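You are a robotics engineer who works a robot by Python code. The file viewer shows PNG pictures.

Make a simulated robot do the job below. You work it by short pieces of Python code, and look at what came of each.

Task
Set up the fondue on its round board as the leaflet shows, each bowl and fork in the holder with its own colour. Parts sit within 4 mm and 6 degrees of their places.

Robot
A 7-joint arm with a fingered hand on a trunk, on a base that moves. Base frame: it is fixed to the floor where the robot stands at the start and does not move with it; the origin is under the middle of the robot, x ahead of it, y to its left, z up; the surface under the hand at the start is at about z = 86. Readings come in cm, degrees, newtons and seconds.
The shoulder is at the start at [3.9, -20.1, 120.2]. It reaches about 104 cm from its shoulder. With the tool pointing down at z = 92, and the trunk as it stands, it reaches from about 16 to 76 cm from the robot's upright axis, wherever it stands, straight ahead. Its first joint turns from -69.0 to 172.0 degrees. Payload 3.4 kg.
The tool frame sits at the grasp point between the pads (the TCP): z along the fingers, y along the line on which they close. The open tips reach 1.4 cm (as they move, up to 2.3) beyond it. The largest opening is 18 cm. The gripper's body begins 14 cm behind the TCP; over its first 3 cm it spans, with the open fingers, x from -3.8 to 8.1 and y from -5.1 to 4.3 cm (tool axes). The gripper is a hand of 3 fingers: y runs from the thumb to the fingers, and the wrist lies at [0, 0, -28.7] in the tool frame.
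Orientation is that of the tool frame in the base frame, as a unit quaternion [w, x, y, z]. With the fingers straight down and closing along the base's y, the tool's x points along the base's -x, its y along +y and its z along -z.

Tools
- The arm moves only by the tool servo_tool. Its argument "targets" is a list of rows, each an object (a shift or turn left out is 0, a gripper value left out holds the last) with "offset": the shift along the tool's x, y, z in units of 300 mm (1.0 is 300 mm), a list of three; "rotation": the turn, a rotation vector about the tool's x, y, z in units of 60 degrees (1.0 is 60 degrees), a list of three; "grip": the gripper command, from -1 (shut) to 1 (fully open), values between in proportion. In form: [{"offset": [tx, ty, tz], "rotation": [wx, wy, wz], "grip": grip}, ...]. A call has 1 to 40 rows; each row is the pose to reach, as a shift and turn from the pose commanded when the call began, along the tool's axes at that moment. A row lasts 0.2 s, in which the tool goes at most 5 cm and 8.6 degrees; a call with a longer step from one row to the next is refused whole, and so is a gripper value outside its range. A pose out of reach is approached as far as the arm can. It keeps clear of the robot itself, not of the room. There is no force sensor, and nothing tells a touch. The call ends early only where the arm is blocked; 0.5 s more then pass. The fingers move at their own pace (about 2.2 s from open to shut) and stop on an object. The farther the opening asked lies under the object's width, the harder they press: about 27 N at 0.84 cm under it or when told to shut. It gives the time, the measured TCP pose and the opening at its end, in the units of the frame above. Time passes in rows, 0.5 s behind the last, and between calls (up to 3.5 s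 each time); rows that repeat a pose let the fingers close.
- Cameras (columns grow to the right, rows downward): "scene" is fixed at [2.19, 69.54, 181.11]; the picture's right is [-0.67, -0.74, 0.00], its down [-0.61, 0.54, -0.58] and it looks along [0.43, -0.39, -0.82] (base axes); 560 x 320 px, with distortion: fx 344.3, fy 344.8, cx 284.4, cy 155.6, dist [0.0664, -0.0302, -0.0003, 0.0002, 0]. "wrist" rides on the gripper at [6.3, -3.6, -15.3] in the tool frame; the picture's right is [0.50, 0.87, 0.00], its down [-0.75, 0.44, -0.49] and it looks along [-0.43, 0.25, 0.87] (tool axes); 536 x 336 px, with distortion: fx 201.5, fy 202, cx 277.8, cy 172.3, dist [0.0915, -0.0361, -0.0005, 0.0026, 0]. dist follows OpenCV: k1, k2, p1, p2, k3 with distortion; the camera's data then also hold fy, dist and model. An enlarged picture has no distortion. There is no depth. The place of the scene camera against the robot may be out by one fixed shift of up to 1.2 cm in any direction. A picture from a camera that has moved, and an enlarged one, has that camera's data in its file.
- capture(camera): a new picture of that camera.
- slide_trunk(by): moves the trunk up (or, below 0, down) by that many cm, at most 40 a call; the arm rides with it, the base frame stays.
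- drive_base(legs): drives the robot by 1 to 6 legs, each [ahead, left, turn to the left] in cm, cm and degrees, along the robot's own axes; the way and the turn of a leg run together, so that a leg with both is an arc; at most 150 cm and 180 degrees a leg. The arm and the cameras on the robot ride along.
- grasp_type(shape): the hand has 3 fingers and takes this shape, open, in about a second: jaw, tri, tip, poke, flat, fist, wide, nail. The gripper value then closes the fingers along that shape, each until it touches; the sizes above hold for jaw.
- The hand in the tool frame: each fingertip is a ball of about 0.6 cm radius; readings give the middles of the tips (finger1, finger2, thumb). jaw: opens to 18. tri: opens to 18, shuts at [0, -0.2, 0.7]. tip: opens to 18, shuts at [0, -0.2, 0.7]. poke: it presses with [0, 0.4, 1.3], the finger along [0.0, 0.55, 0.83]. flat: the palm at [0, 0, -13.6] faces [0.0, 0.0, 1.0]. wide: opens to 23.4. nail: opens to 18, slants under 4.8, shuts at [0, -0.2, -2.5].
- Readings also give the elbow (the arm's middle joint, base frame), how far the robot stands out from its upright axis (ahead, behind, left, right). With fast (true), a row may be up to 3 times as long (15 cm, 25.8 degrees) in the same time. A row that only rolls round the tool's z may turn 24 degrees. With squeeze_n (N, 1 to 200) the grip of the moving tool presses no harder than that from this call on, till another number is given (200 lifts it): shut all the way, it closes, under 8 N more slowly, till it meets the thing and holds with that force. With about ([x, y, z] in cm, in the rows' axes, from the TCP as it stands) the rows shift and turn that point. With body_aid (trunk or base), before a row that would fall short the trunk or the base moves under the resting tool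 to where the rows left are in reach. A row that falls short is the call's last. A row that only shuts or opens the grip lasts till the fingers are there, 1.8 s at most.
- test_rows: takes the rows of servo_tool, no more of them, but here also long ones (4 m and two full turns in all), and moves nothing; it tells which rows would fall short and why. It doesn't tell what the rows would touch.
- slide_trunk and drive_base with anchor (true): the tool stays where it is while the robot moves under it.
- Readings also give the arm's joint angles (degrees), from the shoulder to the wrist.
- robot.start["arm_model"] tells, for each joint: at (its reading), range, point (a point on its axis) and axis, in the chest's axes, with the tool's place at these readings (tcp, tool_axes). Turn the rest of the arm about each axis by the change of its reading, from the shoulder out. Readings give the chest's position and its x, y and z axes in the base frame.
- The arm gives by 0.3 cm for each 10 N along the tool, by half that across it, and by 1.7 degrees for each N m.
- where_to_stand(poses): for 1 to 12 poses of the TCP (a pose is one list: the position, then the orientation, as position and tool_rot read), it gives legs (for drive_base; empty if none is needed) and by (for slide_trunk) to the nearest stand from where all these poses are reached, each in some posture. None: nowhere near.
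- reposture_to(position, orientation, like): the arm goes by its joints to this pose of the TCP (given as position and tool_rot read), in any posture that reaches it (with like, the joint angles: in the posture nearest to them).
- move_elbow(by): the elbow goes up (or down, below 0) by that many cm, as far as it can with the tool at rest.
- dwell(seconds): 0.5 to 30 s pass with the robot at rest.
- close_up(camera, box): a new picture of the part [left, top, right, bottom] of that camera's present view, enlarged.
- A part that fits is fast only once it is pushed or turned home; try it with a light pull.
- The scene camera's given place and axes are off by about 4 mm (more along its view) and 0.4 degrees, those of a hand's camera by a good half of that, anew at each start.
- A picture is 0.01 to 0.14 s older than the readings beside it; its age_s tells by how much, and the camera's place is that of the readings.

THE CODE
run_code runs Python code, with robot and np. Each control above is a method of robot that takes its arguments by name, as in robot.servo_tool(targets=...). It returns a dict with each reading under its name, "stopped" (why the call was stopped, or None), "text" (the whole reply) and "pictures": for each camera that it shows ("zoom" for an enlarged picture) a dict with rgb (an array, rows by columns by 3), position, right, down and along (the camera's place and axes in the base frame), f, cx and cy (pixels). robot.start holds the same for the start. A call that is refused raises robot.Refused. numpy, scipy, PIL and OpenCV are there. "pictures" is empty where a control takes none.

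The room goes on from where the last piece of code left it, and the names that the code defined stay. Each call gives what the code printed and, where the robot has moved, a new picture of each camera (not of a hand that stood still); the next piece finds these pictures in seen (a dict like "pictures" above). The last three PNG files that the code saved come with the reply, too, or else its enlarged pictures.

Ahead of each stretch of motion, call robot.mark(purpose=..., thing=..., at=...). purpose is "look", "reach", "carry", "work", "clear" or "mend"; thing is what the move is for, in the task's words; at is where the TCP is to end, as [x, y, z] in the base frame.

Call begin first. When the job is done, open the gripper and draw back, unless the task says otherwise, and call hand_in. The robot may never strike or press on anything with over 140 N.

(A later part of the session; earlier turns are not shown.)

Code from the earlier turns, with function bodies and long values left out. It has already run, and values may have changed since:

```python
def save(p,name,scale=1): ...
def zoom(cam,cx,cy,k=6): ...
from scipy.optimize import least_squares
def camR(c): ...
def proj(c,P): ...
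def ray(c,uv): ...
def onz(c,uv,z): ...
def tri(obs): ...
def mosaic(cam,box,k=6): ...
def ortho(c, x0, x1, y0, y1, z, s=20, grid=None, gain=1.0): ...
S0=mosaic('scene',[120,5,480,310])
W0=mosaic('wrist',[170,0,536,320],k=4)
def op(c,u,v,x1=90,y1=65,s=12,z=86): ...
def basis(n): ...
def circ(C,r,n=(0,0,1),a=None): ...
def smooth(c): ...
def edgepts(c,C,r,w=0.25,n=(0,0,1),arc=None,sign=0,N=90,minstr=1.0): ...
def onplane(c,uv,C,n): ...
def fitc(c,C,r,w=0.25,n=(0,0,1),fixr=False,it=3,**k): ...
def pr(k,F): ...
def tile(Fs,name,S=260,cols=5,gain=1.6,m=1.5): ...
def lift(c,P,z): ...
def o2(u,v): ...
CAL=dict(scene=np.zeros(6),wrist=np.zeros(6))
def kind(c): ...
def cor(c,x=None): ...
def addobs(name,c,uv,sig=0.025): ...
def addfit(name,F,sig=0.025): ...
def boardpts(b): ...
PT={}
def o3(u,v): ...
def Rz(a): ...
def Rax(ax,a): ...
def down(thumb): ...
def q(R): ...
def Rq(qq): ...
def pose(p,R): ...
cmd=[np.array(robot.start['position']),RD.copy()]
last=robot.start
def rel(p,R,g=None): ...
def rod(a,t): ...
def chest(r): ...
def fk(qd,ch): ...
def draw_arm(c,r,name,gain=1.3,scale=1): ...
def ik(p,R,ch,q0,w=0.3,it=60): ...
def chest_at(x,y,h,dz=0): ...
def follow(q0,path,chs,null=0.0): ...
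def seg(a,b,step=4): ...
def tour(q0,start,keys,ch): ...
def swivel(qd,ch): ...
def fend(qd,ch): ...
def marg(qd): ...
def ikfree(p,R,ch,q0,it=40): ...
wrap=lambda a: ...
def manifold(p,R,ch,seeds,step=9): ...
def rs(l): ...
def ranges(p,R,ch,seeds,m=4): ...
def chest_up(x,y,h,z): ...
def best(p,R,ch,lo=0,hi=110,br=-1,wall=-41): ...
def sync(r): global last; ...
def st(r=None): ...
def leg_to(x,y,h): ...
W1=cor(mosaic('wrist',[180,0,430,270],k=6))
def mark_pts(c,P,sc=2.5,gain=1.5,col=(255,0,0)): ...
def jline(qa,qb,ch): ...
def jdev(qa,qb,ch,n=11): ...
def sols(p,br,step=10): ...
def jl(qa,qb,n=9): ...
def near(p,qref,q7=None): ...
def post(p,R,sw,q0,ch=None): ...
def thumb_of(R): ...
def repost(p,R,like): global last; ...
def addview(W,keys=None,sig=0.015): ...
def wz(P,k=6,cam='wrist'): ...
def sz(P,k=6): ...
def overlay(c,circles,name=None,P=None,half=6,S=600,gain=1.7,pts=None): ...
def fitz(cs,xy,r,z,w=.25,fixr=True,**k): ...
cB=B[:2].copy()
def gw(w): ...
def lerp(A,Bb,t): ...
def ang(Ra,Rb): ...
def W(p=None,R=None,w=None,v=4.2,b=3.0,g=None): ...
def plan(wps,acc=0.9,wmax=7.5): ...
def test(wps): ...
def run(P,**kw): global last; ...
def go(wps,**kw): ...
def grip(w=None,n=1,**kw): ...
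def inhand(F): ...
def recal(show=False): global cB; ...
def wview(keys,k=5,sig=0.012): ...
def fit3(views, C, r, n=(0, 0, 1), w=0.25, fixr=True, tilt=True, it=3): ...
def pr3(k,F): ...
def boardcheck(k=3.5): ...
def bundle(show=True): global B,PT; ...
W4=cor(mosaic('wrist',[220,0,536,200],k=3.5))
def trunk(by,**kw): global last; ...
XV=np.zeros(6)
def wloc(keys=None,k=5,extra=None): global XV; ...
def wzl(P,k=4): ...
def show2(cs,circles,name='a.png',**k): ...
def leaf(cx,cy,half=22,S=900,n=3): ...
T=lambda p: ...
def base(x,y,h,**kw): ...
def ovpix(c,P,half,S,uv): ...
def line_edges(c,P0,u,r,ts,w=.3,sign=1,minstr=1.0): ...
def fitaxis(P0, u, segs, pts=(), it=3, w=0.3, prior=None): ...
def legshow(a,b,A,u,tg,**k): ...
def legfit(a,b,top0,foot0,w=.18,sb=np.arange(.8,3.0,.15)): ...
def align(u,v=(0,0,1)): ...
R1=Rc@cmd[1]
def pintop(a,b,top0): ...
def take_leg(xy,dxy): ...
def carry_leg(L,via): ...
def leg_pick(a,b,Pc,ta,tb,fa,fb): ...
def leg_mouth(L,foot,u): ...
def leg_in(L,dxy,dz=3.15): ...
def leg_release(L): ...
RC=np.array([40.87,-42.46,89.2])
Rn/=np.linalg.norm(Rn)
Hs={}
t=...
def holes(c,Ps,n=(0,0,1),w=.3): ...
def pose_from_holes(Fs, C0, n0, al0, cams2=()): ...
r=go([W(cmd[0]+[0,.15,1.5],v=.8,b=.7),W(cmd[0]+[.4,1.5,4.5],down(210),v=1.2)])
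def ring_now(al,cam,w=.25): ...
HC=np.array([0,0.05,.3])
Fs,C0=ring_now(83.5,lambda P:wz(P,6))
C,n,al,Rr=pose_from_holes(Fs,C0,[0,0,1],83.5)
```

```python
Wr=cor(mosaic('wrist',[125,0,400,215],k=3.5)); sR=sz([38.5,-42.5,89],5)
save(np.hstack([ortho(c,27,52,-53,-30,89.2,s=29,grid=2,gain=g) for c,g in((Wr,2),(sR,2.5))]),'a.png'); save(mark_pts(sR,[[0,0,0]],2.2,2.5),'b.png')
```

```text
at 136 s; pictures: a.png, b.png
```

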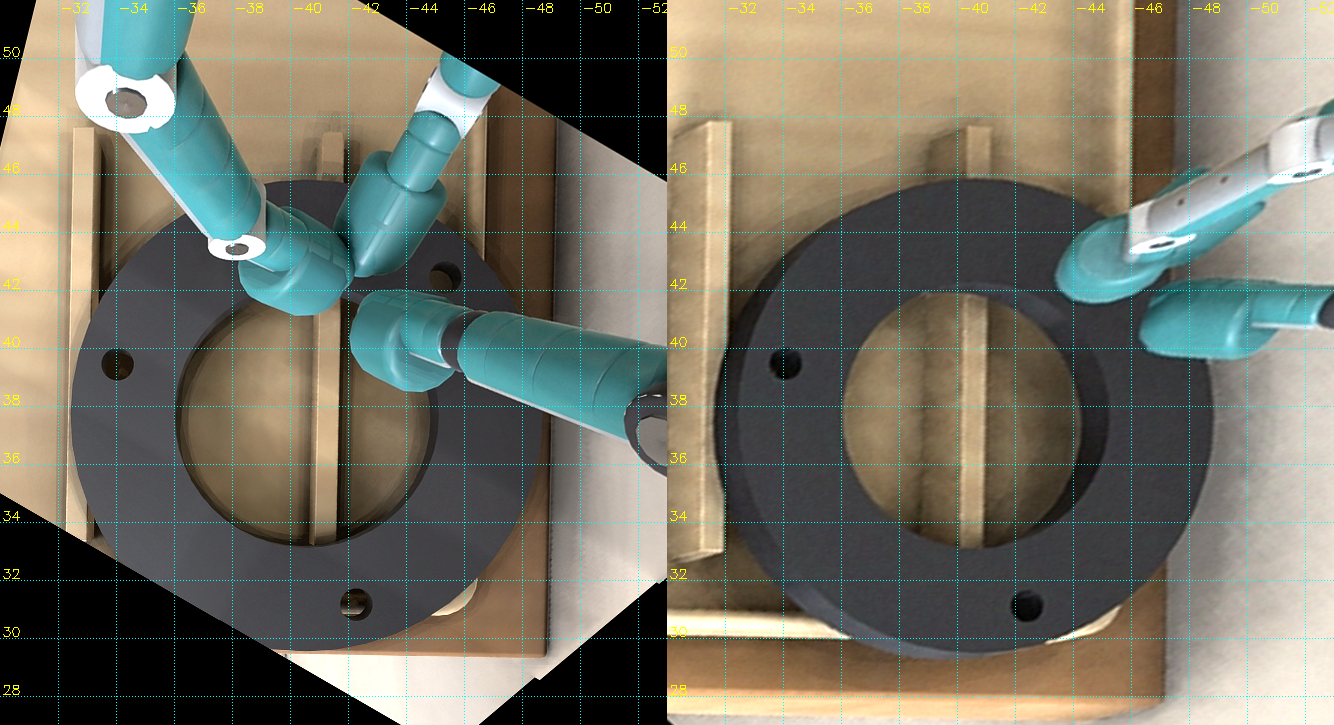

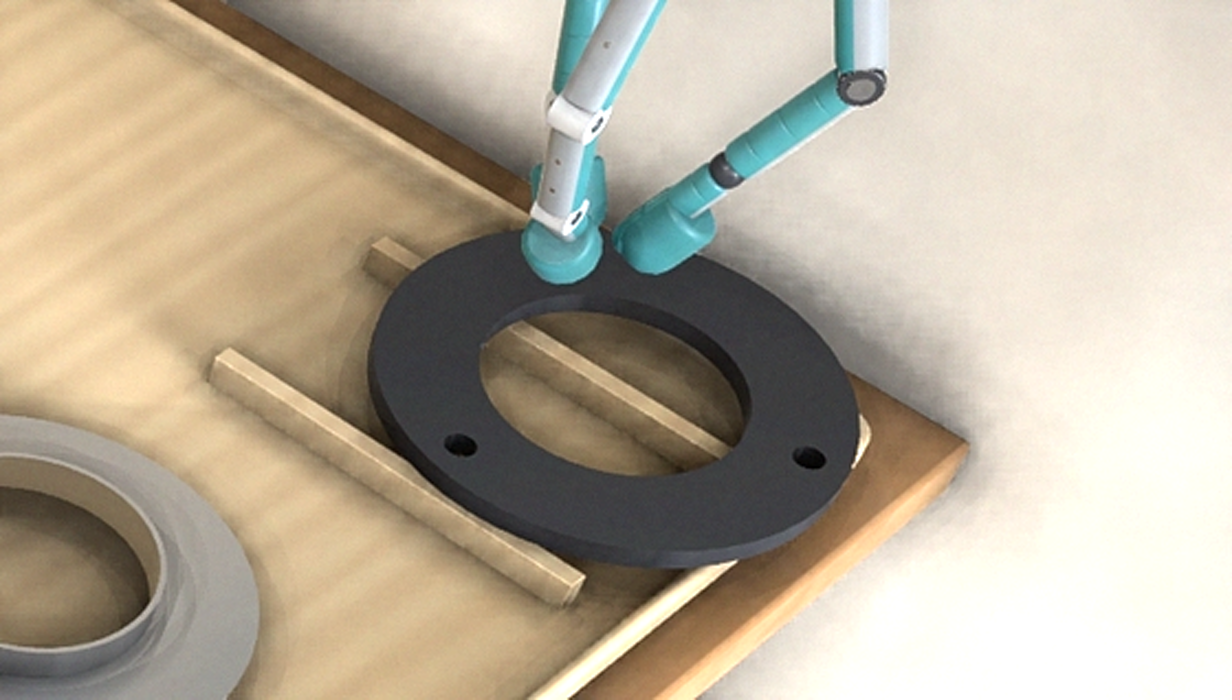

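```python
def tipsw(r=None):
    r=r or last; return np.array(r['position'])+np.array(r['fingertips'])@Rq(r['tool_rot']).T
def sph(c,P,r): return (P,r,P-c['position'])
T3=tipsw(); s=sz(T3.mean(0),6); w=wz(T3.mean(0),6)
a=overlay(s,[sph(s,t,.55) for t in T3],P=T3.mean(0),half=3,S=600,gain=2); b=overlay(w,[sph(w,t,.55) for t in T3],P=T3.mean(0),half=3,S=600,gain=2)
save(np.hstack([a,b]),'a.png')
# open hand, from the view stored over the board
T1=tipsw(R1); ims=[]
for t in T1[1:2]: ims.append(overlay(W1,[sph(W1,t,.55),sph(W1,t+[0,0,.3],.55)],P=t,half=2,S=500,gain=2.2))
t=tipsw(robot.start)[1]; ims.append(overlay(W0,[sph(W0,t,.55),sph(W0,t+[0,0,.3],.55)],P=t,half=2,S=500,gain=2.2))
t=tipsw(robot.start)[0]; ims.append(overlay(W0,[sph(W0,t,.55),sph(W0,t+[0,0,.3],.55)],P=t,half=2,S=500,gain=2.2))
save(np.hstack(ims),'b.png')
```

```text
Traceback (most recent call last):
  File "code85", line 9, in <module>
    T1=tipsw(R1); ims=[]
  File "code85", line 3, in tipsw
    r=r or last; return np.array(r['position'])+np.array(r['fingertips'])@Rq(r['tool_rot']).T
      ^^^^^^^^^
ValueError: The truth value of an array with more than one element is ambiguous. Use a.any() or a.all()
at 136 s; pictures: a.png
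```

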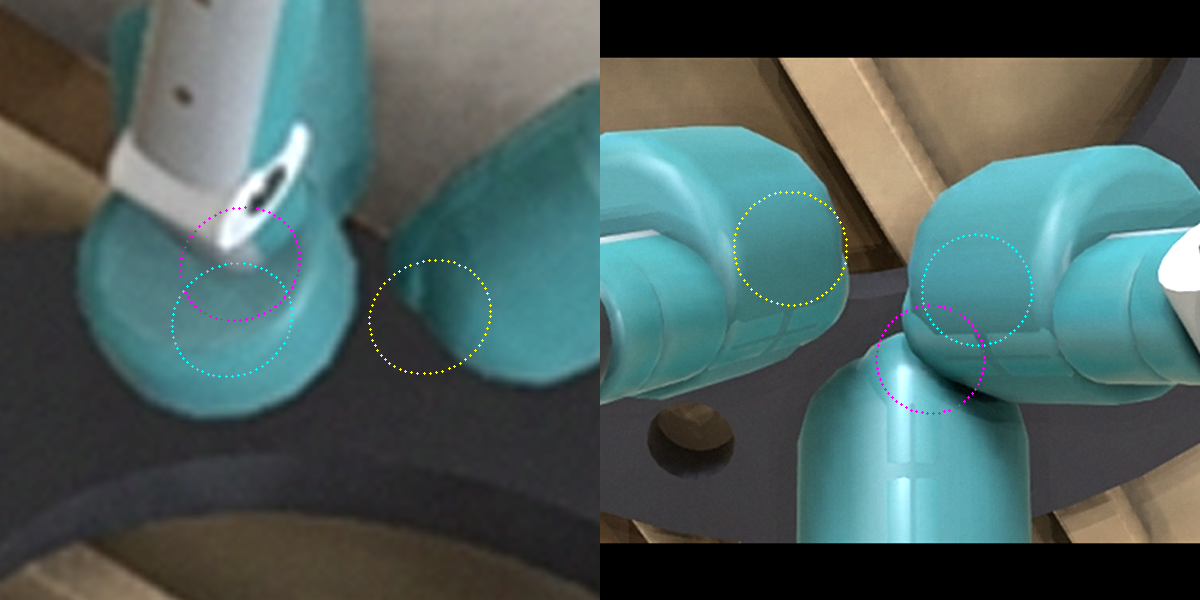

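```python
ims=[]
r0=robot.start; T0=tipsw(r0)
for t in T0[:2]: ims.append(overlay(W0,[sph(W0,t,.55),sph(W0,t+[0,0,.5],.55)],P=t,half=2.2,S=460,gain=2.2))
# first view over the board: same hand, pose read then
pA=np.array([60.42,18.28,118.16]); RA=Rq([-0.001,-0.445,0.896,-0.001]); TA_=pA+np.array(r0['fingertips'])@RA.T
t=TA_[1]; ims.append(overlay(W1,[sph(W1,t,.55),sph(W1,t+[0,0,.5],.55)],P=t,half=2.2,S=460,gain=2.2))
save(np.hstack(ims),'a.png')
```

```text
at 136 s; pictures: a.png
```

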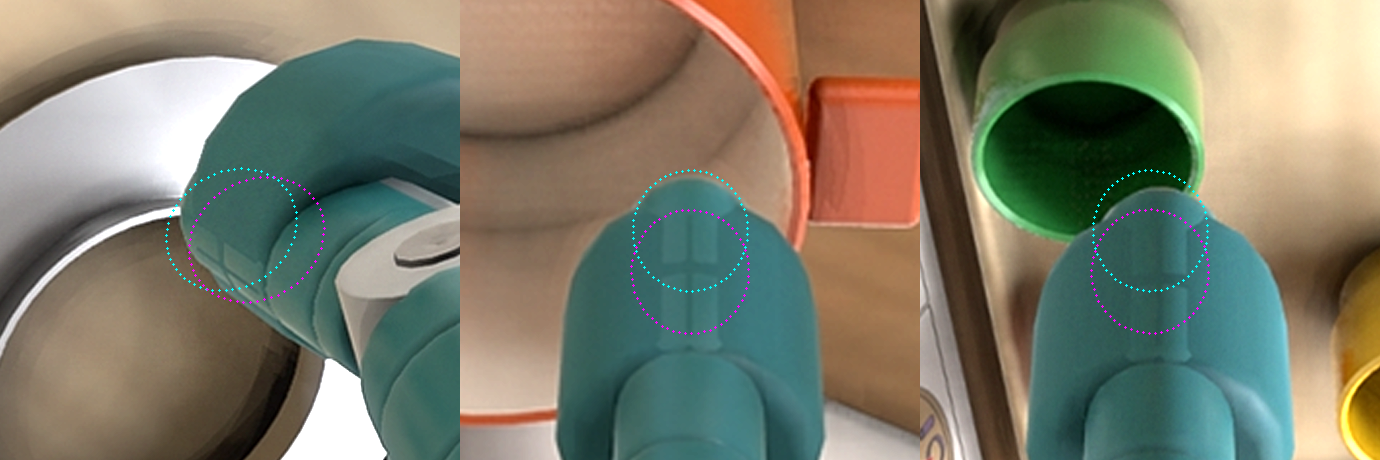

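```python
Fs=[]
for P in([39.4,-34.05,89.2],[31.2,-42.25,89.2]):
    a=wz(P,6); F=fitc(a,P,.555,.3,fixr=True); F=fitc(a,F['C'],.555,.08,fixr=True); Fs.append(F); pr('hole',F)
Fi=fit3([(Wr,dict(arc=[(80,280)])),(sR,dict(arc='near'))],[37.7,-40.6,89.2],4.57,w=.25); pr3('inner',Fi)
Fo=fit3([(Wr,dict(arc=[(30,100),(165,250)],sign=1)),(sR,dict(arc='far',sign=1))],[37.7,-40.6,89.2],8.12,w=.25); pr3('outer',Fo)
RC=np.array([37.7,-40.62,89.2])
wps=[W([RC[0],RC[1]-.1,93.0],down(247),17.5,v=1.6,b=.6),W([RC[0],RC[1]-.1,91.3],v=.8)]
assert 'every row' in test(wps)
robot.mark(purpose='mend',thing='stand ring',at=[37.7,-40.6,89.05])
r=go(wps); print(r['fingertips'])
def ring_meas(C0,al,cam,w=.25):
    Fs=[]
    for i in range(3):
        h_=np.array(C0)+Rz(al+120*i)@[6.8,0,0]; a=cam(h_); F=fitc(a,h_,.555,w,fixr=True); F=fitc(a,F['C'],.555,.08,fixr=True); Fs.append(F); pr('  hole',F)
    o=pose_from_holes(Fs,C0,[0,0,1],al); print('in hand',inhand(dict(C=o[0])),np.degrees(Rq(last['tool_rot']).T@o[1])[:2]); tile(dict(enumerate(Fs)),'a.png',S=260,cols=3,gain=3,m=2); return o
C,n,al,Rr=ring_meas(RC,75,lambda P:wz(P,6))
```

```text
hole [ 39.44 -34.05  89.2 ] r 0.56 rms 0.011 n 89
hole [ 31.15 -42.29  89.2 ] r 0.56 rms 0.015 n 89
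inner [ 37.69 -40.59  89.18] r 4.57 tilt deg [-0.22 -0.74] med 0.008 [50, 45]
outer [ 37.73 -40.57  89.29] r 8.12 tilt deg [0.73 0.27] med 0.018 [35, 38]
16 rows: every row is in reach
t 139.7 stop None p [ 37.61 -40.64  91.23] open 17.56 q [  14  113 -120  117  107   15  -44] elbow [ 40. -28. 155.] base [-2.81, 8.6, 53.0]
   err [-0.09  0.08 -0.07] rot err [ 0.07 -0.25 -0.2 ] swivel -161 trunk 0.5
[[8.1, 4.65, 0.81], [-8.11, 4.63, 0.84], [0.0, -9.3, 0.75]]
  hole [ 39.42 -33.98  89.2 ] r 0.56 rms 0.005 n 90
  hole [ 31.07 -42.21  89.2 ] r 0.56 rms 0.027 n 90
  hole [ 42.42 -45.31  89.2 ] r 0.56 rms 0.010 n 90
ring [ 37.67 -40.5   88.97] tilt [-2.57 -0.54] dir 74.74 med 0.007
in hand [0.01 0.15 2.26] [ 1.95 -1.35]
at 140 s; pictures: scene, wrist, a.png
```

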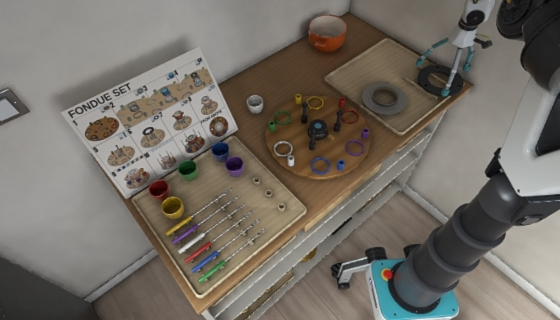

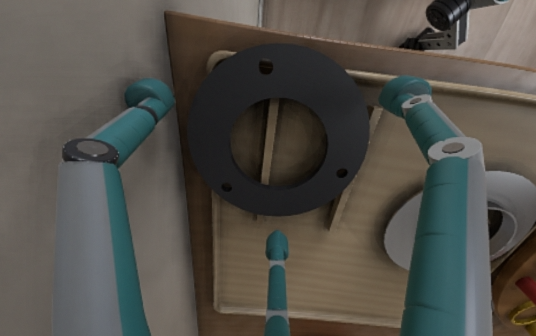

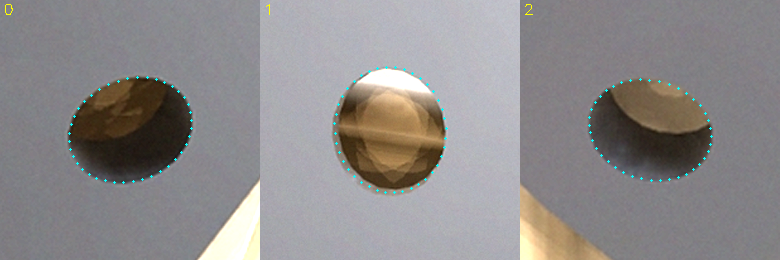

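```python
def ring_pose(C0,n0,al0,cams,w=.25,holes=True):
    # cams: list of (picture, kind); edges of the three holes, the bore and the rim
    C=np.array(C0,float); n=np.array(n0,float)/np.linalg.norm(n0); al=al0
    for it in range(3):
        Rr=align(np.array([0,0,1.]),n)@Rz(al); ww=max(w/2**it,.07); E=[]
        for c,kd in cams:
            for i in range(3): E.append((c,edgepts(c,C+Rr@(Rz(120*i)@[6.8,0,0]),.555,ww,n,N=40),i,.555))
            if kd=='w': E.append((c,edgepts(c,C,4.57,ww,n,N=120),None,4.57)); E.append((c,edgepts(c,C,8.12,ww,n,N=120,sign=1),None,8.12))
            else: E.append((c,edgepts(c,C,4.57,ww,n,arc='near',N=120),None,4.57)); E.append((c,edgepts(c,C,8.12,ww,n,arc='far',sign=1,N=120),None,8.12))
        def un(p):
            nn=n+[p[3],p[4],0]; nn=nn/np.linalg.norm(nn); return C+p[:3],nn,al+p[5]
        def f(p):
            c_,nn,a_=un(p); R_=align(np.array([0,0,1.]),nn)@Rz(a_); res=[]
            for c,uv,i,r in E:
                if len(uv): res.append(np.linalg.norm(onplane(c,uv,c_,nn)-(c_ if i is None else c_+R_@(Rz(120*i)@[6.8,0,0])),axis=1)-r)
            return np.concatenate(res)
        s=least_squares(f,np.zeros(6),loss='cauchy',f_scale=.025); C,n,al=un(s.x)
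    print('ring',C,'tilt',np.degrees(n[:2]),'dir %.2f'%al,'med %.3f'%np.median(np.abs(s.fun)),'| in hand',inhand(dict(C=C)),np.degrees(Rq(last['tool_rot']).T@n)[:2]); return C,n,al
def ringpts(C,n,al):
    Rr=align(np.array([0,0,1.]),n)@Rz(al); return np.vstack([circ(C,8.12,n),circ(C,4.57,n)]+[circ(C+Rr@(Rz(120*i)@[6.8,0,0]),.555,n)[::5] for i in range(3)])
r=go([W([RC[0]+.02,RC[1],89.05],v=.7)]); print(r['fingertips'])
Wr=cor(mosaic('wrist',[170,30,390,235],k=4)); C,n,al=ring_pose(RC,[0,0,1],74.8,[(Wr,'w')])
save(mark_pts(Wr,ringpts(C,n,al),1,2.2),'a.png'); save(mark_pts(sz(RC,5),tipsw(),2,2.4),'b.png')
```

```text
t 141.3 stop None p [ 37.76 -40.49  88.85] open 17.57 q [  13  109 -119  115  112   16  -46] elbow [ 42. -28. 153.] base [-2.81, 8.6, 53.0]
   err [ 0.04  0.13 -0.2 ] rot err [ 0.04 -0.36 -0.2 ] swivel -159 trunk 0.5
[[8.1, 4.65, 0.81], [-8.11, 4.63, 0.84], [0.05, -9.37, 0.77]]
ring [ 37.6  -40.57  89.25] tilt [-0.16 -0.08] dir 74.74 med 0.015 | in hand [ 0.11 -0.13 -0.4 ] [-0.2   0.04]
at 141 s; pictures: scene, wrist, a.png, b.png
```

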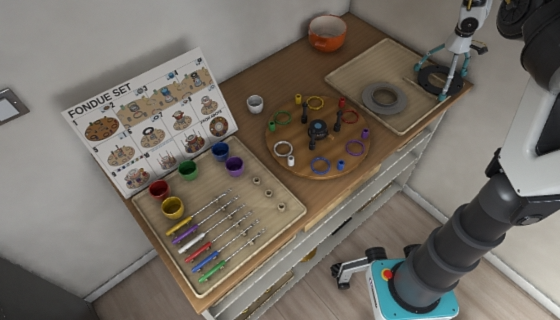

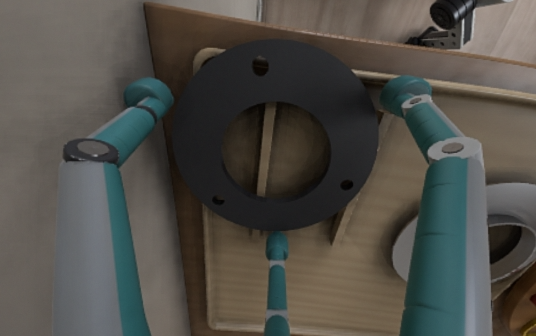

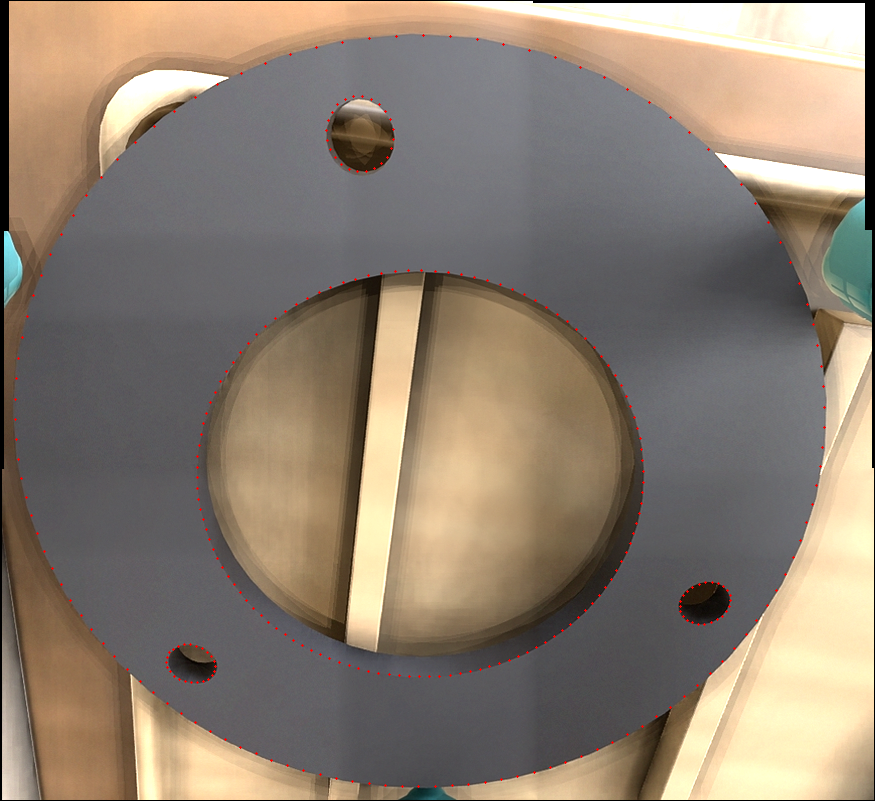

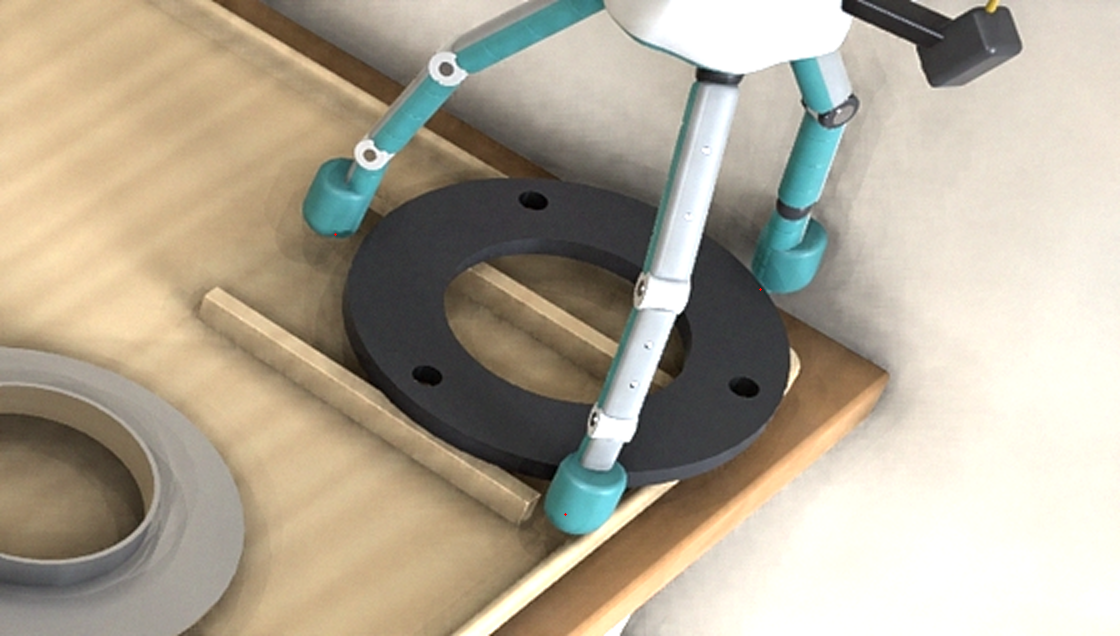

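```python
r=grip(squeeze_n=16)
Wr=cor(mosaic('wrist',[170,30,390,235],k=3)); C,n,al=ring_pose(C,n,al,[(Wr,'w')],w=.35); h0=inhand(dict(C=C))
if r['opening']>15 and h0[2]<0:
    robot.mark(purpose='carry',thing='stand ring',at=[float(cB[0]),float(cB[1]),97.3])
    p0=np.array(last['position']); r=go([W(cmd[0]+[0.1,.1,1.5],v=.6,b=.7),W(cmd[0]+[.6,1.0,3.2],v=.8)]); print(r['fingertips'])
    Wr=cor(mosaic('wrist',[170,30,390,235],k=3)); C,n,al=ring_pose(C+np.array(last['position'])-p0,n,al,[(Wr,'w')],w=.35)
save(mark_pts(sz(C,5),tipsw(),2,2.4),'b.png')
```

```text
t 142.8 stop None p [ 37.77 -40.44  88.78] open 15.69 q [  13  109 -120  115  112   16  -46] elbow [ 42. -28. 153.] base [-2.81, 8.6, 53.0]
   err [ 0.05  0.18 -0.27] rot err [ 0.16 -0.38 -0.2 ] swivel -159 trunk 0.5
   tips [[7.24, 4.23, 0.87], [-7.11, 4.24, 0.79], [0.07, -8.47, 0.73]]
ring [ 37.61 -40.53  89.2 ] tilt [-0.14 -0.05] dir 74.82 med 0.016 | in hand [ 0.11 -0.15 -0.42] [-0.18  0.19]
t 145.2 stop None p [ 38.29 -39.46  92.06] open 15.54 q [  10  115 -116  119  111   14  -46] elbow [ 41. -27. 156.] base [-2.81, 8.6, 53.0]
   err [-0.03  0.16 -0.19] rot err [ 0.04 -0.36 -0.2 ] swivel -162 trunk 0.5
[[7.11, 4.4, 0.75], [-7.2, 4.33, 0.78], [-0.01, -8.34, 0.67]]
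ring [ 38.26 -39.53  92.39] tilt [0.08 0.28] dir 74.90 med 0.013 | in hand [-0.   -0.08 -0.33] [-0.28  0.47]
at 145 s; pictures: scene, wrist, b.png
```

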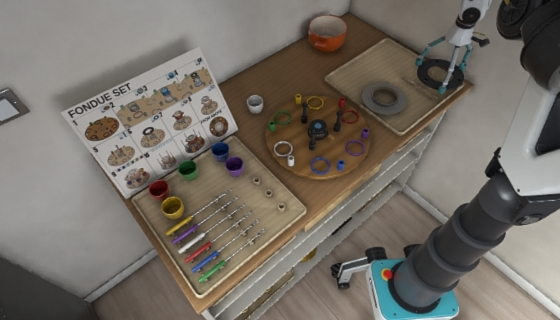

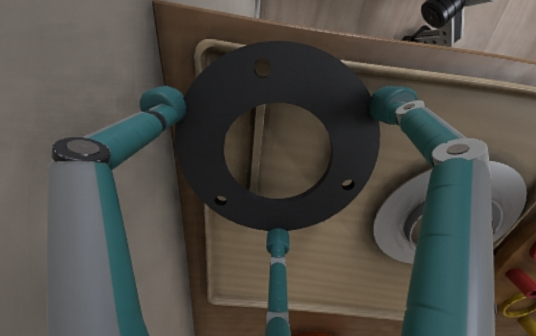

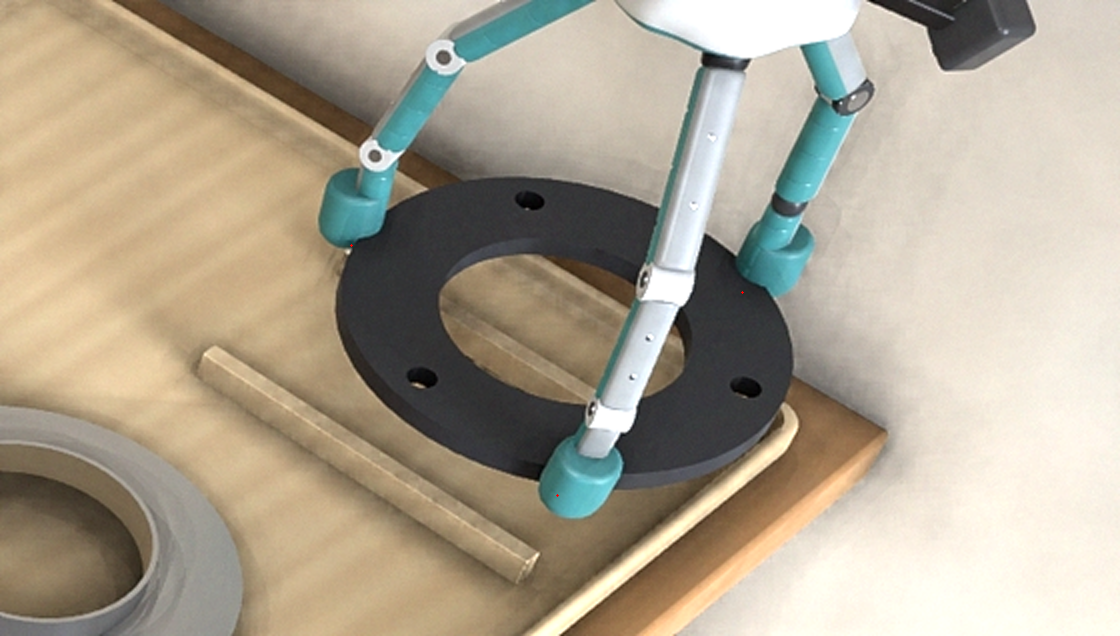

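```python
wps=[W([41,-33,98],down(252),v=2.5,b=4),W([49,-12,101.5],down(272),v=3.2,b=6),W([*cB,101.5],down(291.1),v=3.0,b=1.5),W([*cB,99.2],v=.8)]
assert 'every row' in test(wps)
r=go(wps); print(r['fingertips'])
wloc(); Wr=cor(mosaic('wrist',[170,30,390,235],k=4),CAL['wrist']+XV); sR=sz([*cB,98],5)
C,n,al=ring_pose(np.array(last['position'])+[0,0,.3],[0,0,1],119,[(Wr,'w'),(sR,'s')],w=.4)
PINS=[np.r_[PT[k][:2],97.87] for k in('L0','L1','L2')]
pp=np.vstack([circ(p,.27)[::8] for p in PINS])
save(mark_pts(Wr,np.vstack([ringpts(C,n,al),pp]),1,2.2),'a.png'); save(mark_pts(sR,np.vstack([ringpts(C,n,al),pp]),2.2,2.2),'b.png')
```

```text
23 rows: would fall short: row 15, 16, 17, 18, 19, 20, 21, 22, 23 (row 15: joint 2, 5 at its end (1 is at the shoulder); short by 1.1 cm and 1.0 degrees; another posture of the arm reaches the last pose; with body_aid the robot looks for a place from which the rows are in reach)
Traceback (most recent call last):
  File "code90", line 3, in <module>
    assert 'every row' in test(wps)
           ^^^^^^^^^^^^^^^^^^^^^^^^
AssertionError
at 145 s; pictures: scene, wrist
```

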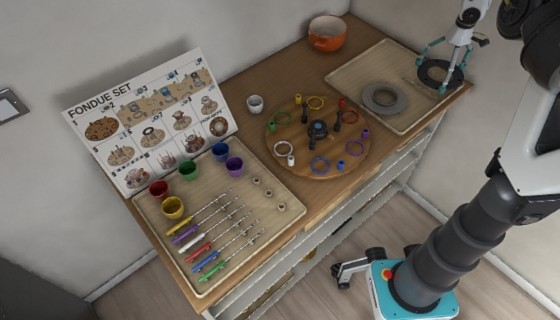

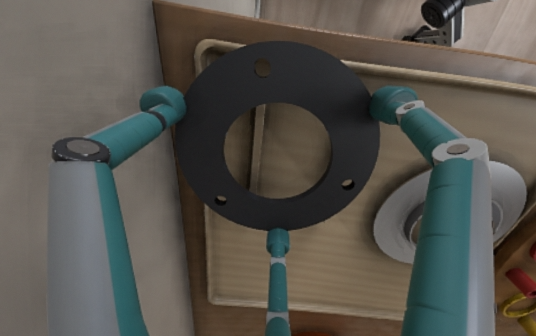

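```python
def tq(wps):
    P=plan(wps); k=int(np.ceil(len(P)/40)); P=P[::-1][::k][::-1]
    return robot.test_rows(targets=[rel(p,R) for p,R,g in P])['text'].split('\nfingertips')[0]
def variant(v1,v2): return [W(v1,down(252),v=2.5,b=4),W(v2,down(272),v=3.2,b=6),W([*cB,101.5],down(291.1),v=3.0,b=1.5),W([*cB,99.2],v=.8)]
for v1,v2 in [([44,-38,95],[49,-15,100.5]),([47,-38,95],[54,-15,100.5]),([44,-33,94.5],[48,-12,101]),([39,-30,97],[44,-10,101.5]),([50,-36,96],[58,-12,101]),([44,-30,96],[46,-10,101])]:
    print(v1,v2,tq(variant(v1,v2))[:200])
```

```text
[44, -38, 95] [49, -15, 100.5] would fall short: row 16, 17, 18, 19, 20, 21, 22, 23 (row 16: joint 2, 5 at its end (1 is at the shoulder); short by 3.0 cm and 2.0 degrees; another posture of the arm reaches the last pose; with body
[47, -38, 95] [54, -15, 100.5] every row is in reach
[44, -33, 94.5] [48, -12, 101] would fall short: row 15, 16, 17, 18, 19, 20, 21, 22, 23 (row 15: joint 2, 5 at its end (1 is at the shoulder); short by 1.8 cm and 2.0 degrees; another posture of the arm reaches the last pose; with 
[39, -30, 97] [44, -10, 101.5] would fall short: row 14, 15, 16, 17, 18, 19, 20, 21, 22, 23 (row 14: joint 2, 5 at its end (1 is at the shoulder); short by 1.2 cm and 1.0 degrees; another posture of the arm reaches the last pose; w
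[50, -36, 96] [58, -12, 101] every row is in reach
[44, -30, 96] [46, -10, 101] would fall short: row 15, 16, 17, 18, 19, 20, 21, 22, 23 (row 15: joint 2, 5 at its end (1 is at the shoulder); short by 2.9 cm and 3.0 degrees; another posture of the arm reaches the last pose; with
at 145 s; pictures: scene, wrist
```

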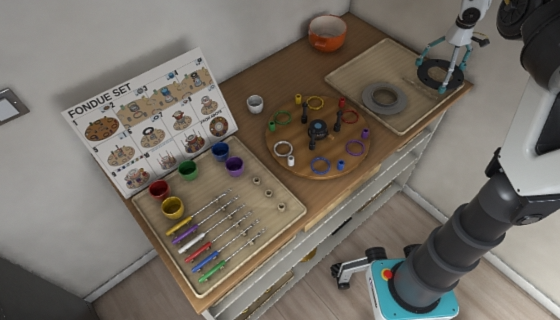

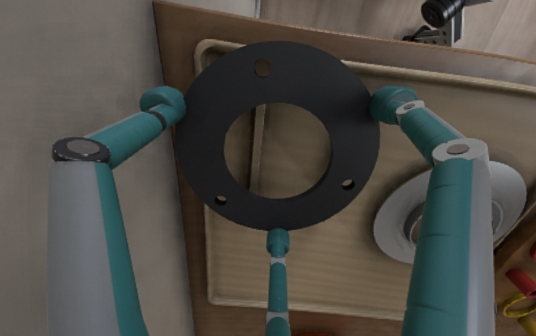

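```python
wps=[W([49,-36.5,96],down(252),v=2.4,b=4),W([57,-13,101],down(272),v=2.6,b=7),W([*cB,101.5],down(291.1),v=2.8,b=1.5),W([*cB,99.2],v=.8)]
assert 'every row' in test(wps)
r=go(wps); print(r['fingertips'])
wloc(); Wr=cor(mosaic('wrist',[170,30,390,235],k=4),CAL['wrist']+XV); sR=sz([*cB,98],5)
C,n,al=ring_pose(np.array(last['position'])+[0,0,.3],[0,0,1],119,[(Wr,'w'),(sR,'s')],w=.4)
PINS=[np.r_[PT[k][:2],97.87] for k in('L0','L1','L2')]
pp=np.vstack([circ(p,.27)[::8] for p in PINS])
save(mark_pts(Wr,np.vstack([ringpts(C,n,al),pp]),1,2.2),'a.png'); save(mark_pts(sR,np.vstack([ringpts(C,n,al),pp]),2.2,2.2),'b.png')
```

```text
27 rows: every row is in reach
t 152.0 stop None p [50.81 11.43 99.13] open 15.51 q [-41 138 -18 133  64 -18  16] elbow [ 48.  -2. 162.] base [-2.81, 8.6, 53.0]
   err [-0.17  0.1  -0.07] rot err [ 0.15 -0.2  -0.01] swivel 158 trunk 0.5
[[7.06, 4.53, 0.79], [-7.24, 4.48, 0.82], [-0.04, -8.26, 0.85]]
wloc ['yS', 'rS', 'bS', 'wS'] shift(base) [ 0.02 -0.02  0.09] turn [ 0.01  0.06 -0.09] res 0.017
ring [50.71 11.57 99.35] tilt [-0.59  0.06] dir 119.51 med 0.023 | in hand [ 0.04  0.17 -0.22] [0.28 0.34]
at 152 s; pictures: scene, wrist, a.png, b.png
```

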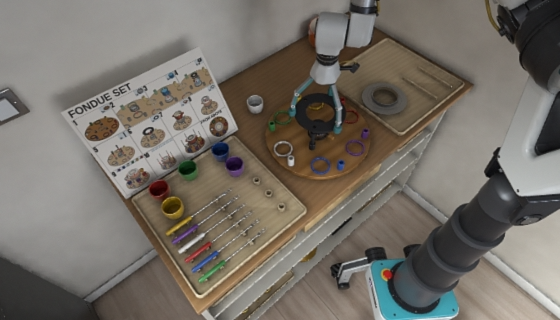

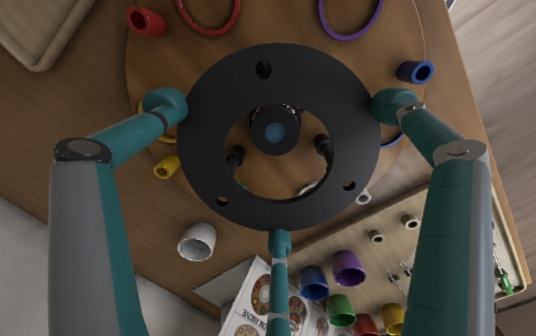

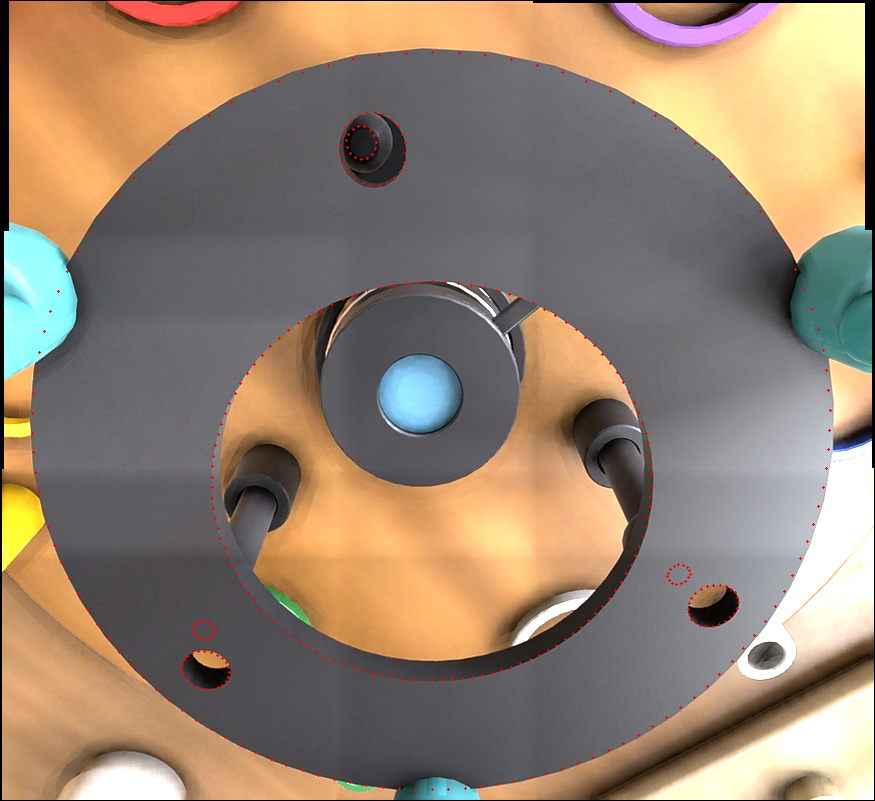

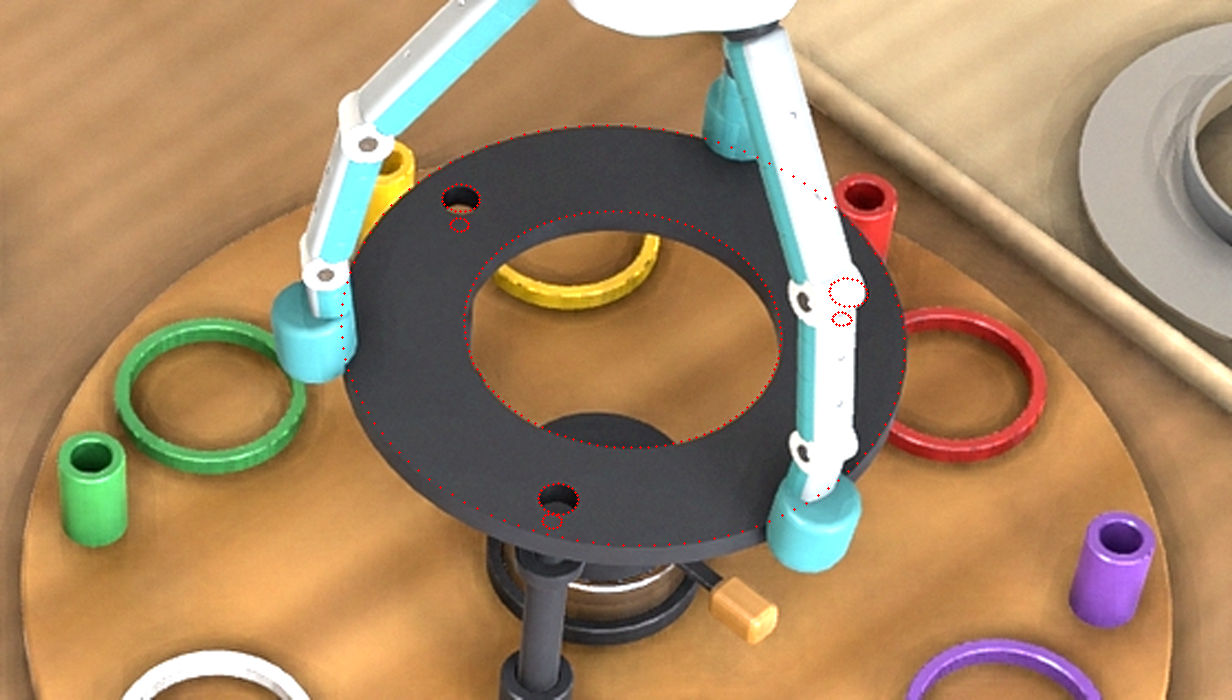

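```python
def ring_to(C,n,al,ztop,v=.4):
    Rc=Rz(118.96-al)@align(n); tg=np.array([*cB,ztop]); return go([W(tg+Rc@(cmd[0]-C),Rc@cmd[1],v=v)])
r=ring_to(C,n,al,98.9)
wloc(); Wr=cor(mosaic('wrist',[170,30,390,235],k=4),CAL['wrist']+XV); sR=sz([*cB,98],5)
C,n,al=ring_pose([*cB,98.9],[0,0,1],119,[(Wr,'w'),(sR,'s')],w=.3)
save(np.hstack([overlay(Wr,[(p,.27),(C+Rz(al+120*(i-1))@[6.8,0,0],.555)],half=1.5,S=330,gain=3) for i,p in enumerate(PINS)]),'a.png')
```

```text
t 153.0 stop None p [51.29 11.16 98.59] open 15.51 q [-41 136 -17 132  70 -20  10] elbow [ 48.  -3. 162.] base [-2.81, 8.6, 53.0]
   err [ 0.04  0.08 -0.16] rot err [ 0.08 -0.09  0.07] swivel 156 trunk 0.5
wloc ['yS', 'rS', 'bS', 'wS'] shift(base) [-0.01 -0.11 -0.04] turn [-0.02  0.03 -0.02] res 0.016
ring [51.04 11.27 98.98] tilt [0.46 0.32] dir 119.05 med 0.023 | in hand [ 0.2   0.19 -0.39] [-0.14  0.45]
at 153 s; pictures: scene, wrist, a.png
```

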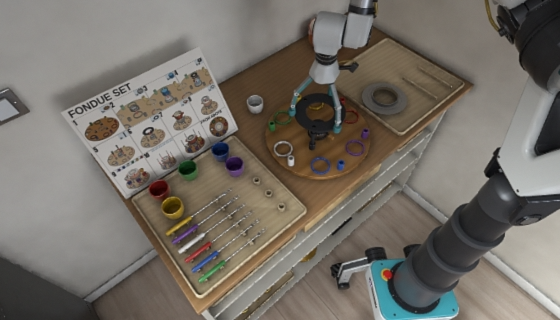

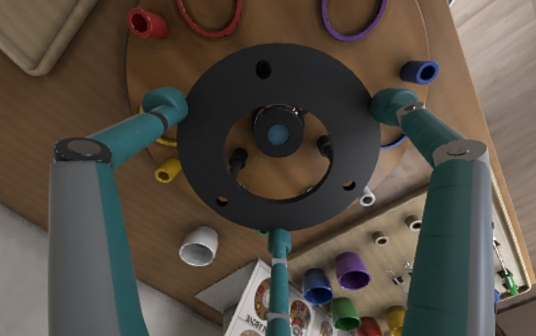

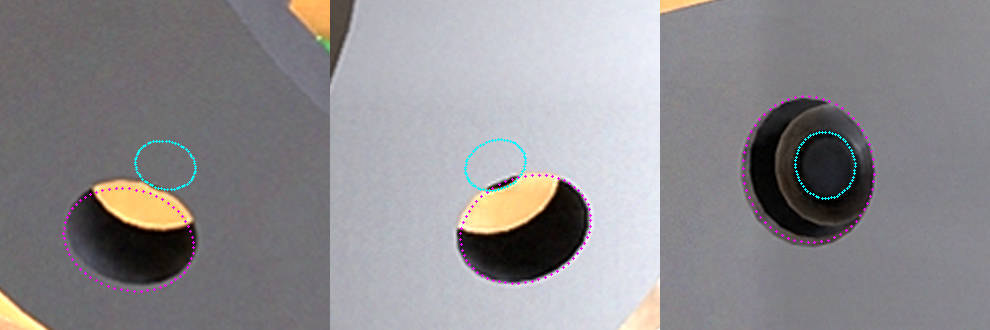

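```python
p0=cmd[0].copy(); r=go([W(p0+[-.05,.05,-.25],v=.3,b=.1),W(p0+[-.05,.05,-1.7],v=.35)]); print(r['fingertips'])
wloc(); Wr=cor(mosaic('wrist',[170,30,390,235],k=4),CAL['wrist']+XV); sR=sz([*cB,97],5)
C,n,al=ring_pose([*cB,97.35],[0,0,1],119,[(Wr,'w'),(sR,'s')],w=.3)
save(mark_pts(sR,np.vstack([ringpts(C,n,al)]),2.2,2.4),'b.png')
```

```text
t 154.8 stop None p [51.17 11.29 97.15] open 15.5 q [-43 131 -14 131  67 -24  10] elbow [ 50.  -5. 159.] base [-2.81, 8.6, 53.0]
   err [-0.03  0.16  0.1 ] rot err [-0.01 -0.23  0.07] swivel 151 trunk 0.5
[[7.06, 4.53, 0.79], [-7.24, 4.48, 0.82], [-0.04, -8.26, 0.85]]
wloc ['gS', 'yS', 'rS', 'bS', 'wS'] shift(base) [-0.12 -0.14 -0.02] turn [-0.06  0.09  0.02] res 0.027
ring [51.08 11.33 97.39] tilt [-0.22  0.14] dir 118.96 med 0.027 | in hand [ 0.07  0.07 -0.24] [0.47 0.38]
at 155 s; pictures: scene, wrist, b.png
```

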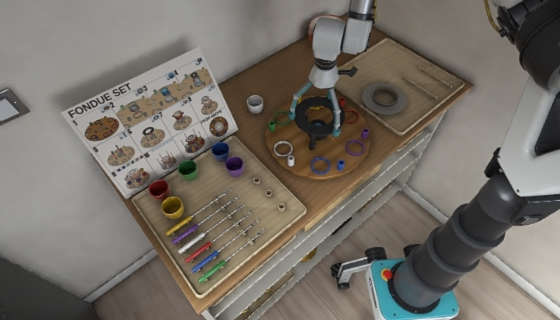

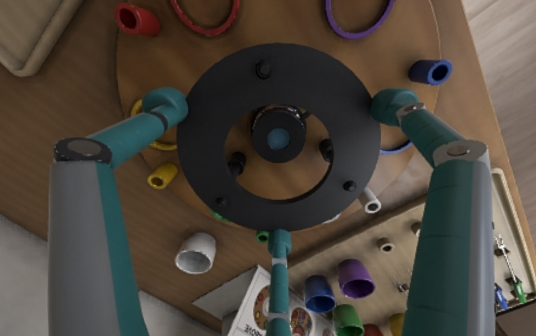

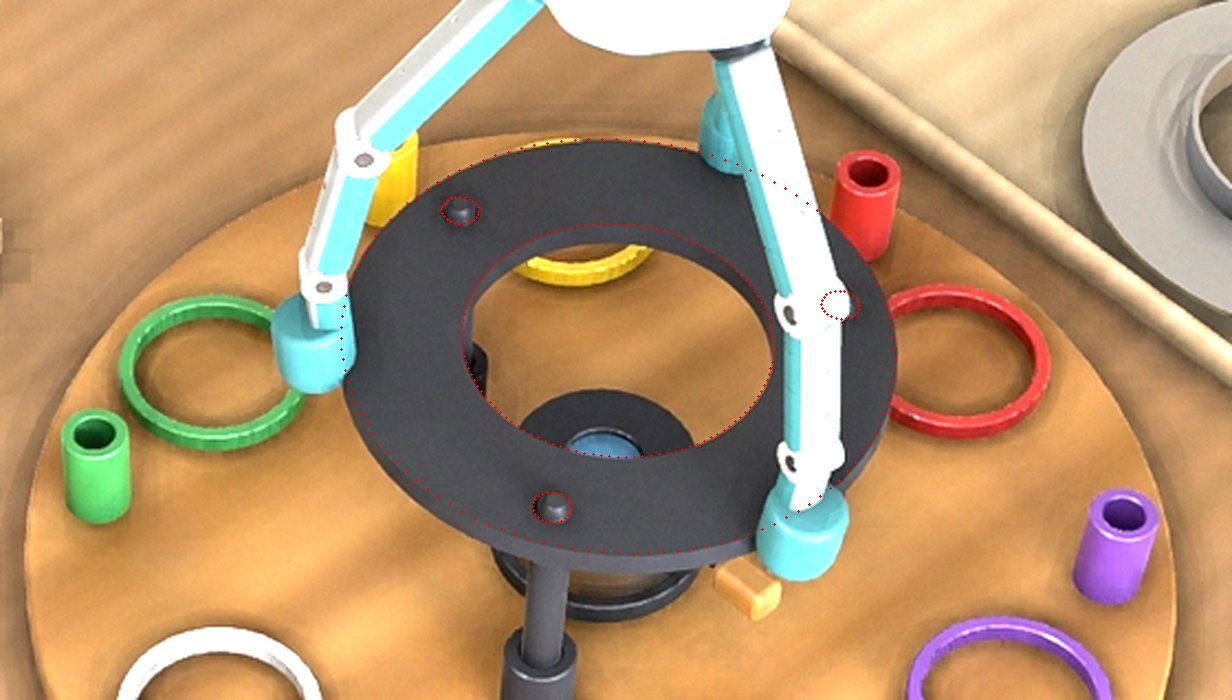

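```python
sP=sz([84.5,-27,92],6)
Fp=fit3([(W4,dict(arc=[(-60,190)],sign=-1)),(sP,dict(sign=-1)),(W0,dict(arc=[(130,360)],sign=-1))],[84.5,-27.05,94.8],7.5,w=.5,fixr=False,tilt=False); pr3('pot inner',Fp)
PC=Fp['C']
save(overlay(sP,[(PC,Fp['r']),(PC,7.85),([*PC[:2],89.5],7.85),([*PC[:2],86.4],5.5),([*PC[:2],86.4],4.4),([*PC[:2],87.2],5.5)],P=[*PC[:2],91],half=10.5,S=900,gain=2),'a.png')
save(np.hstack([ortho(c,73,96,-39,-15,93.3,s=28,grid=2,gain=1.6) for c in (W4,W0)]),'b.png')
```

```text
pot inner [ 84.22 -27.19  94.78] r 7.50 tilt deg [0. 0.] med 0.031 [52, 60, 57]
at 155 s; pictures: a.png, b.png
```

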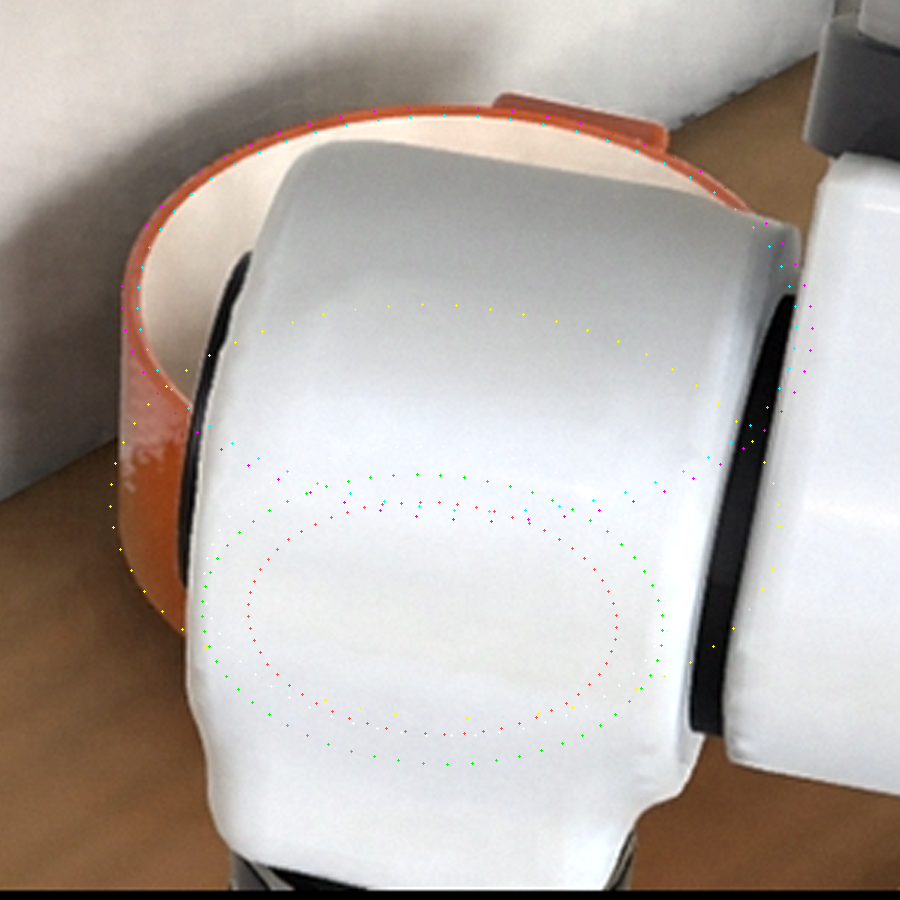

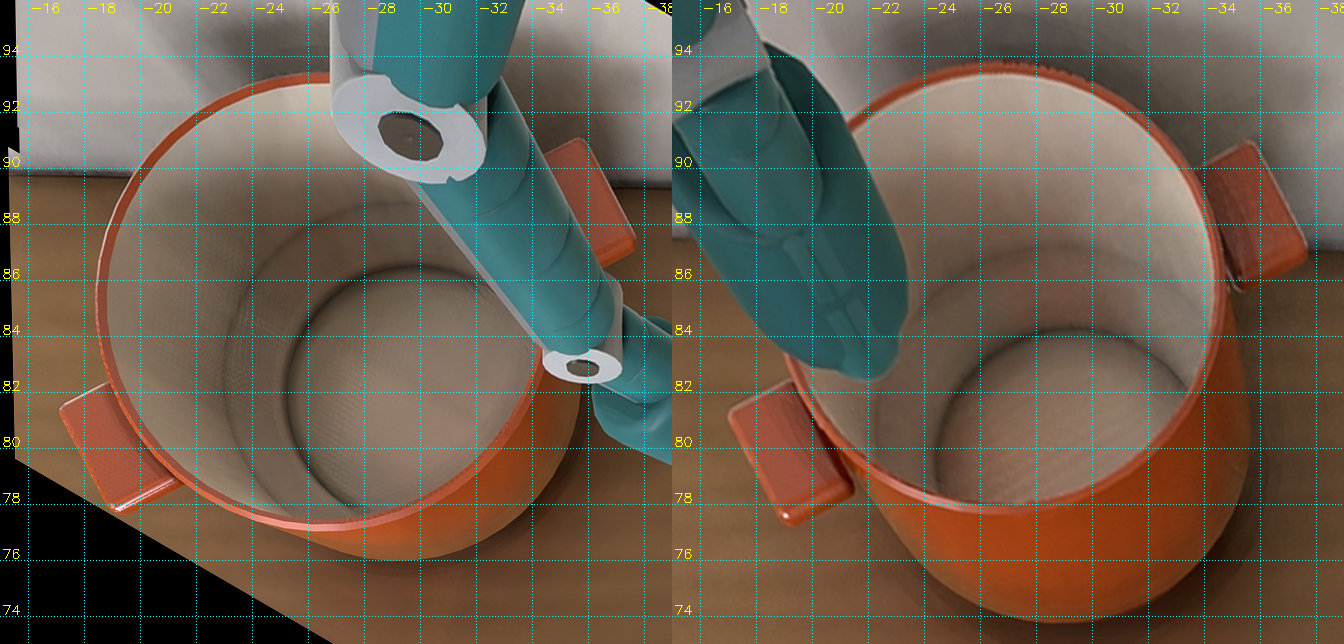

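```python
Fp=fit3([(W4,dict(arc=[(20,190)],sign=-1)),(S0,dict(sign=-1)),(W0,dict(arc=[(130,390)],sign=-1))],[84.25,-27.3,94.8],7.5,w=.3,fixr=False,tilt=False); pr3('pot inner',Fp)
PC=Fp['C']
save(overlay(S0,[(PC,Fp['r']),(PC,7.85),([*PC[:2],89.5],7.7),([*PC[:2],86.4],5.5),([*PC[:2],86.4],4.4),([*PC[:2],87.2],5.5)],P=[*PC[:2],91],half=10.5,S=900,gain=2),'a.png')
for z in (112,108):
  print(tq([W([*cB,103],v=2,b=3),W([70,-10,109],down(245),b=8),W([PC[0],PC[1],z],down(202),v=3)]))
```

```text
pot inner [ 84.24 -27.18  94.76] r 7.50 tilt deg [0. 0.] med 0.040 [37, 90, 58]
every row is in reach
every row is in reach
at 155 s; pictures: scene, wrist, a.png
```

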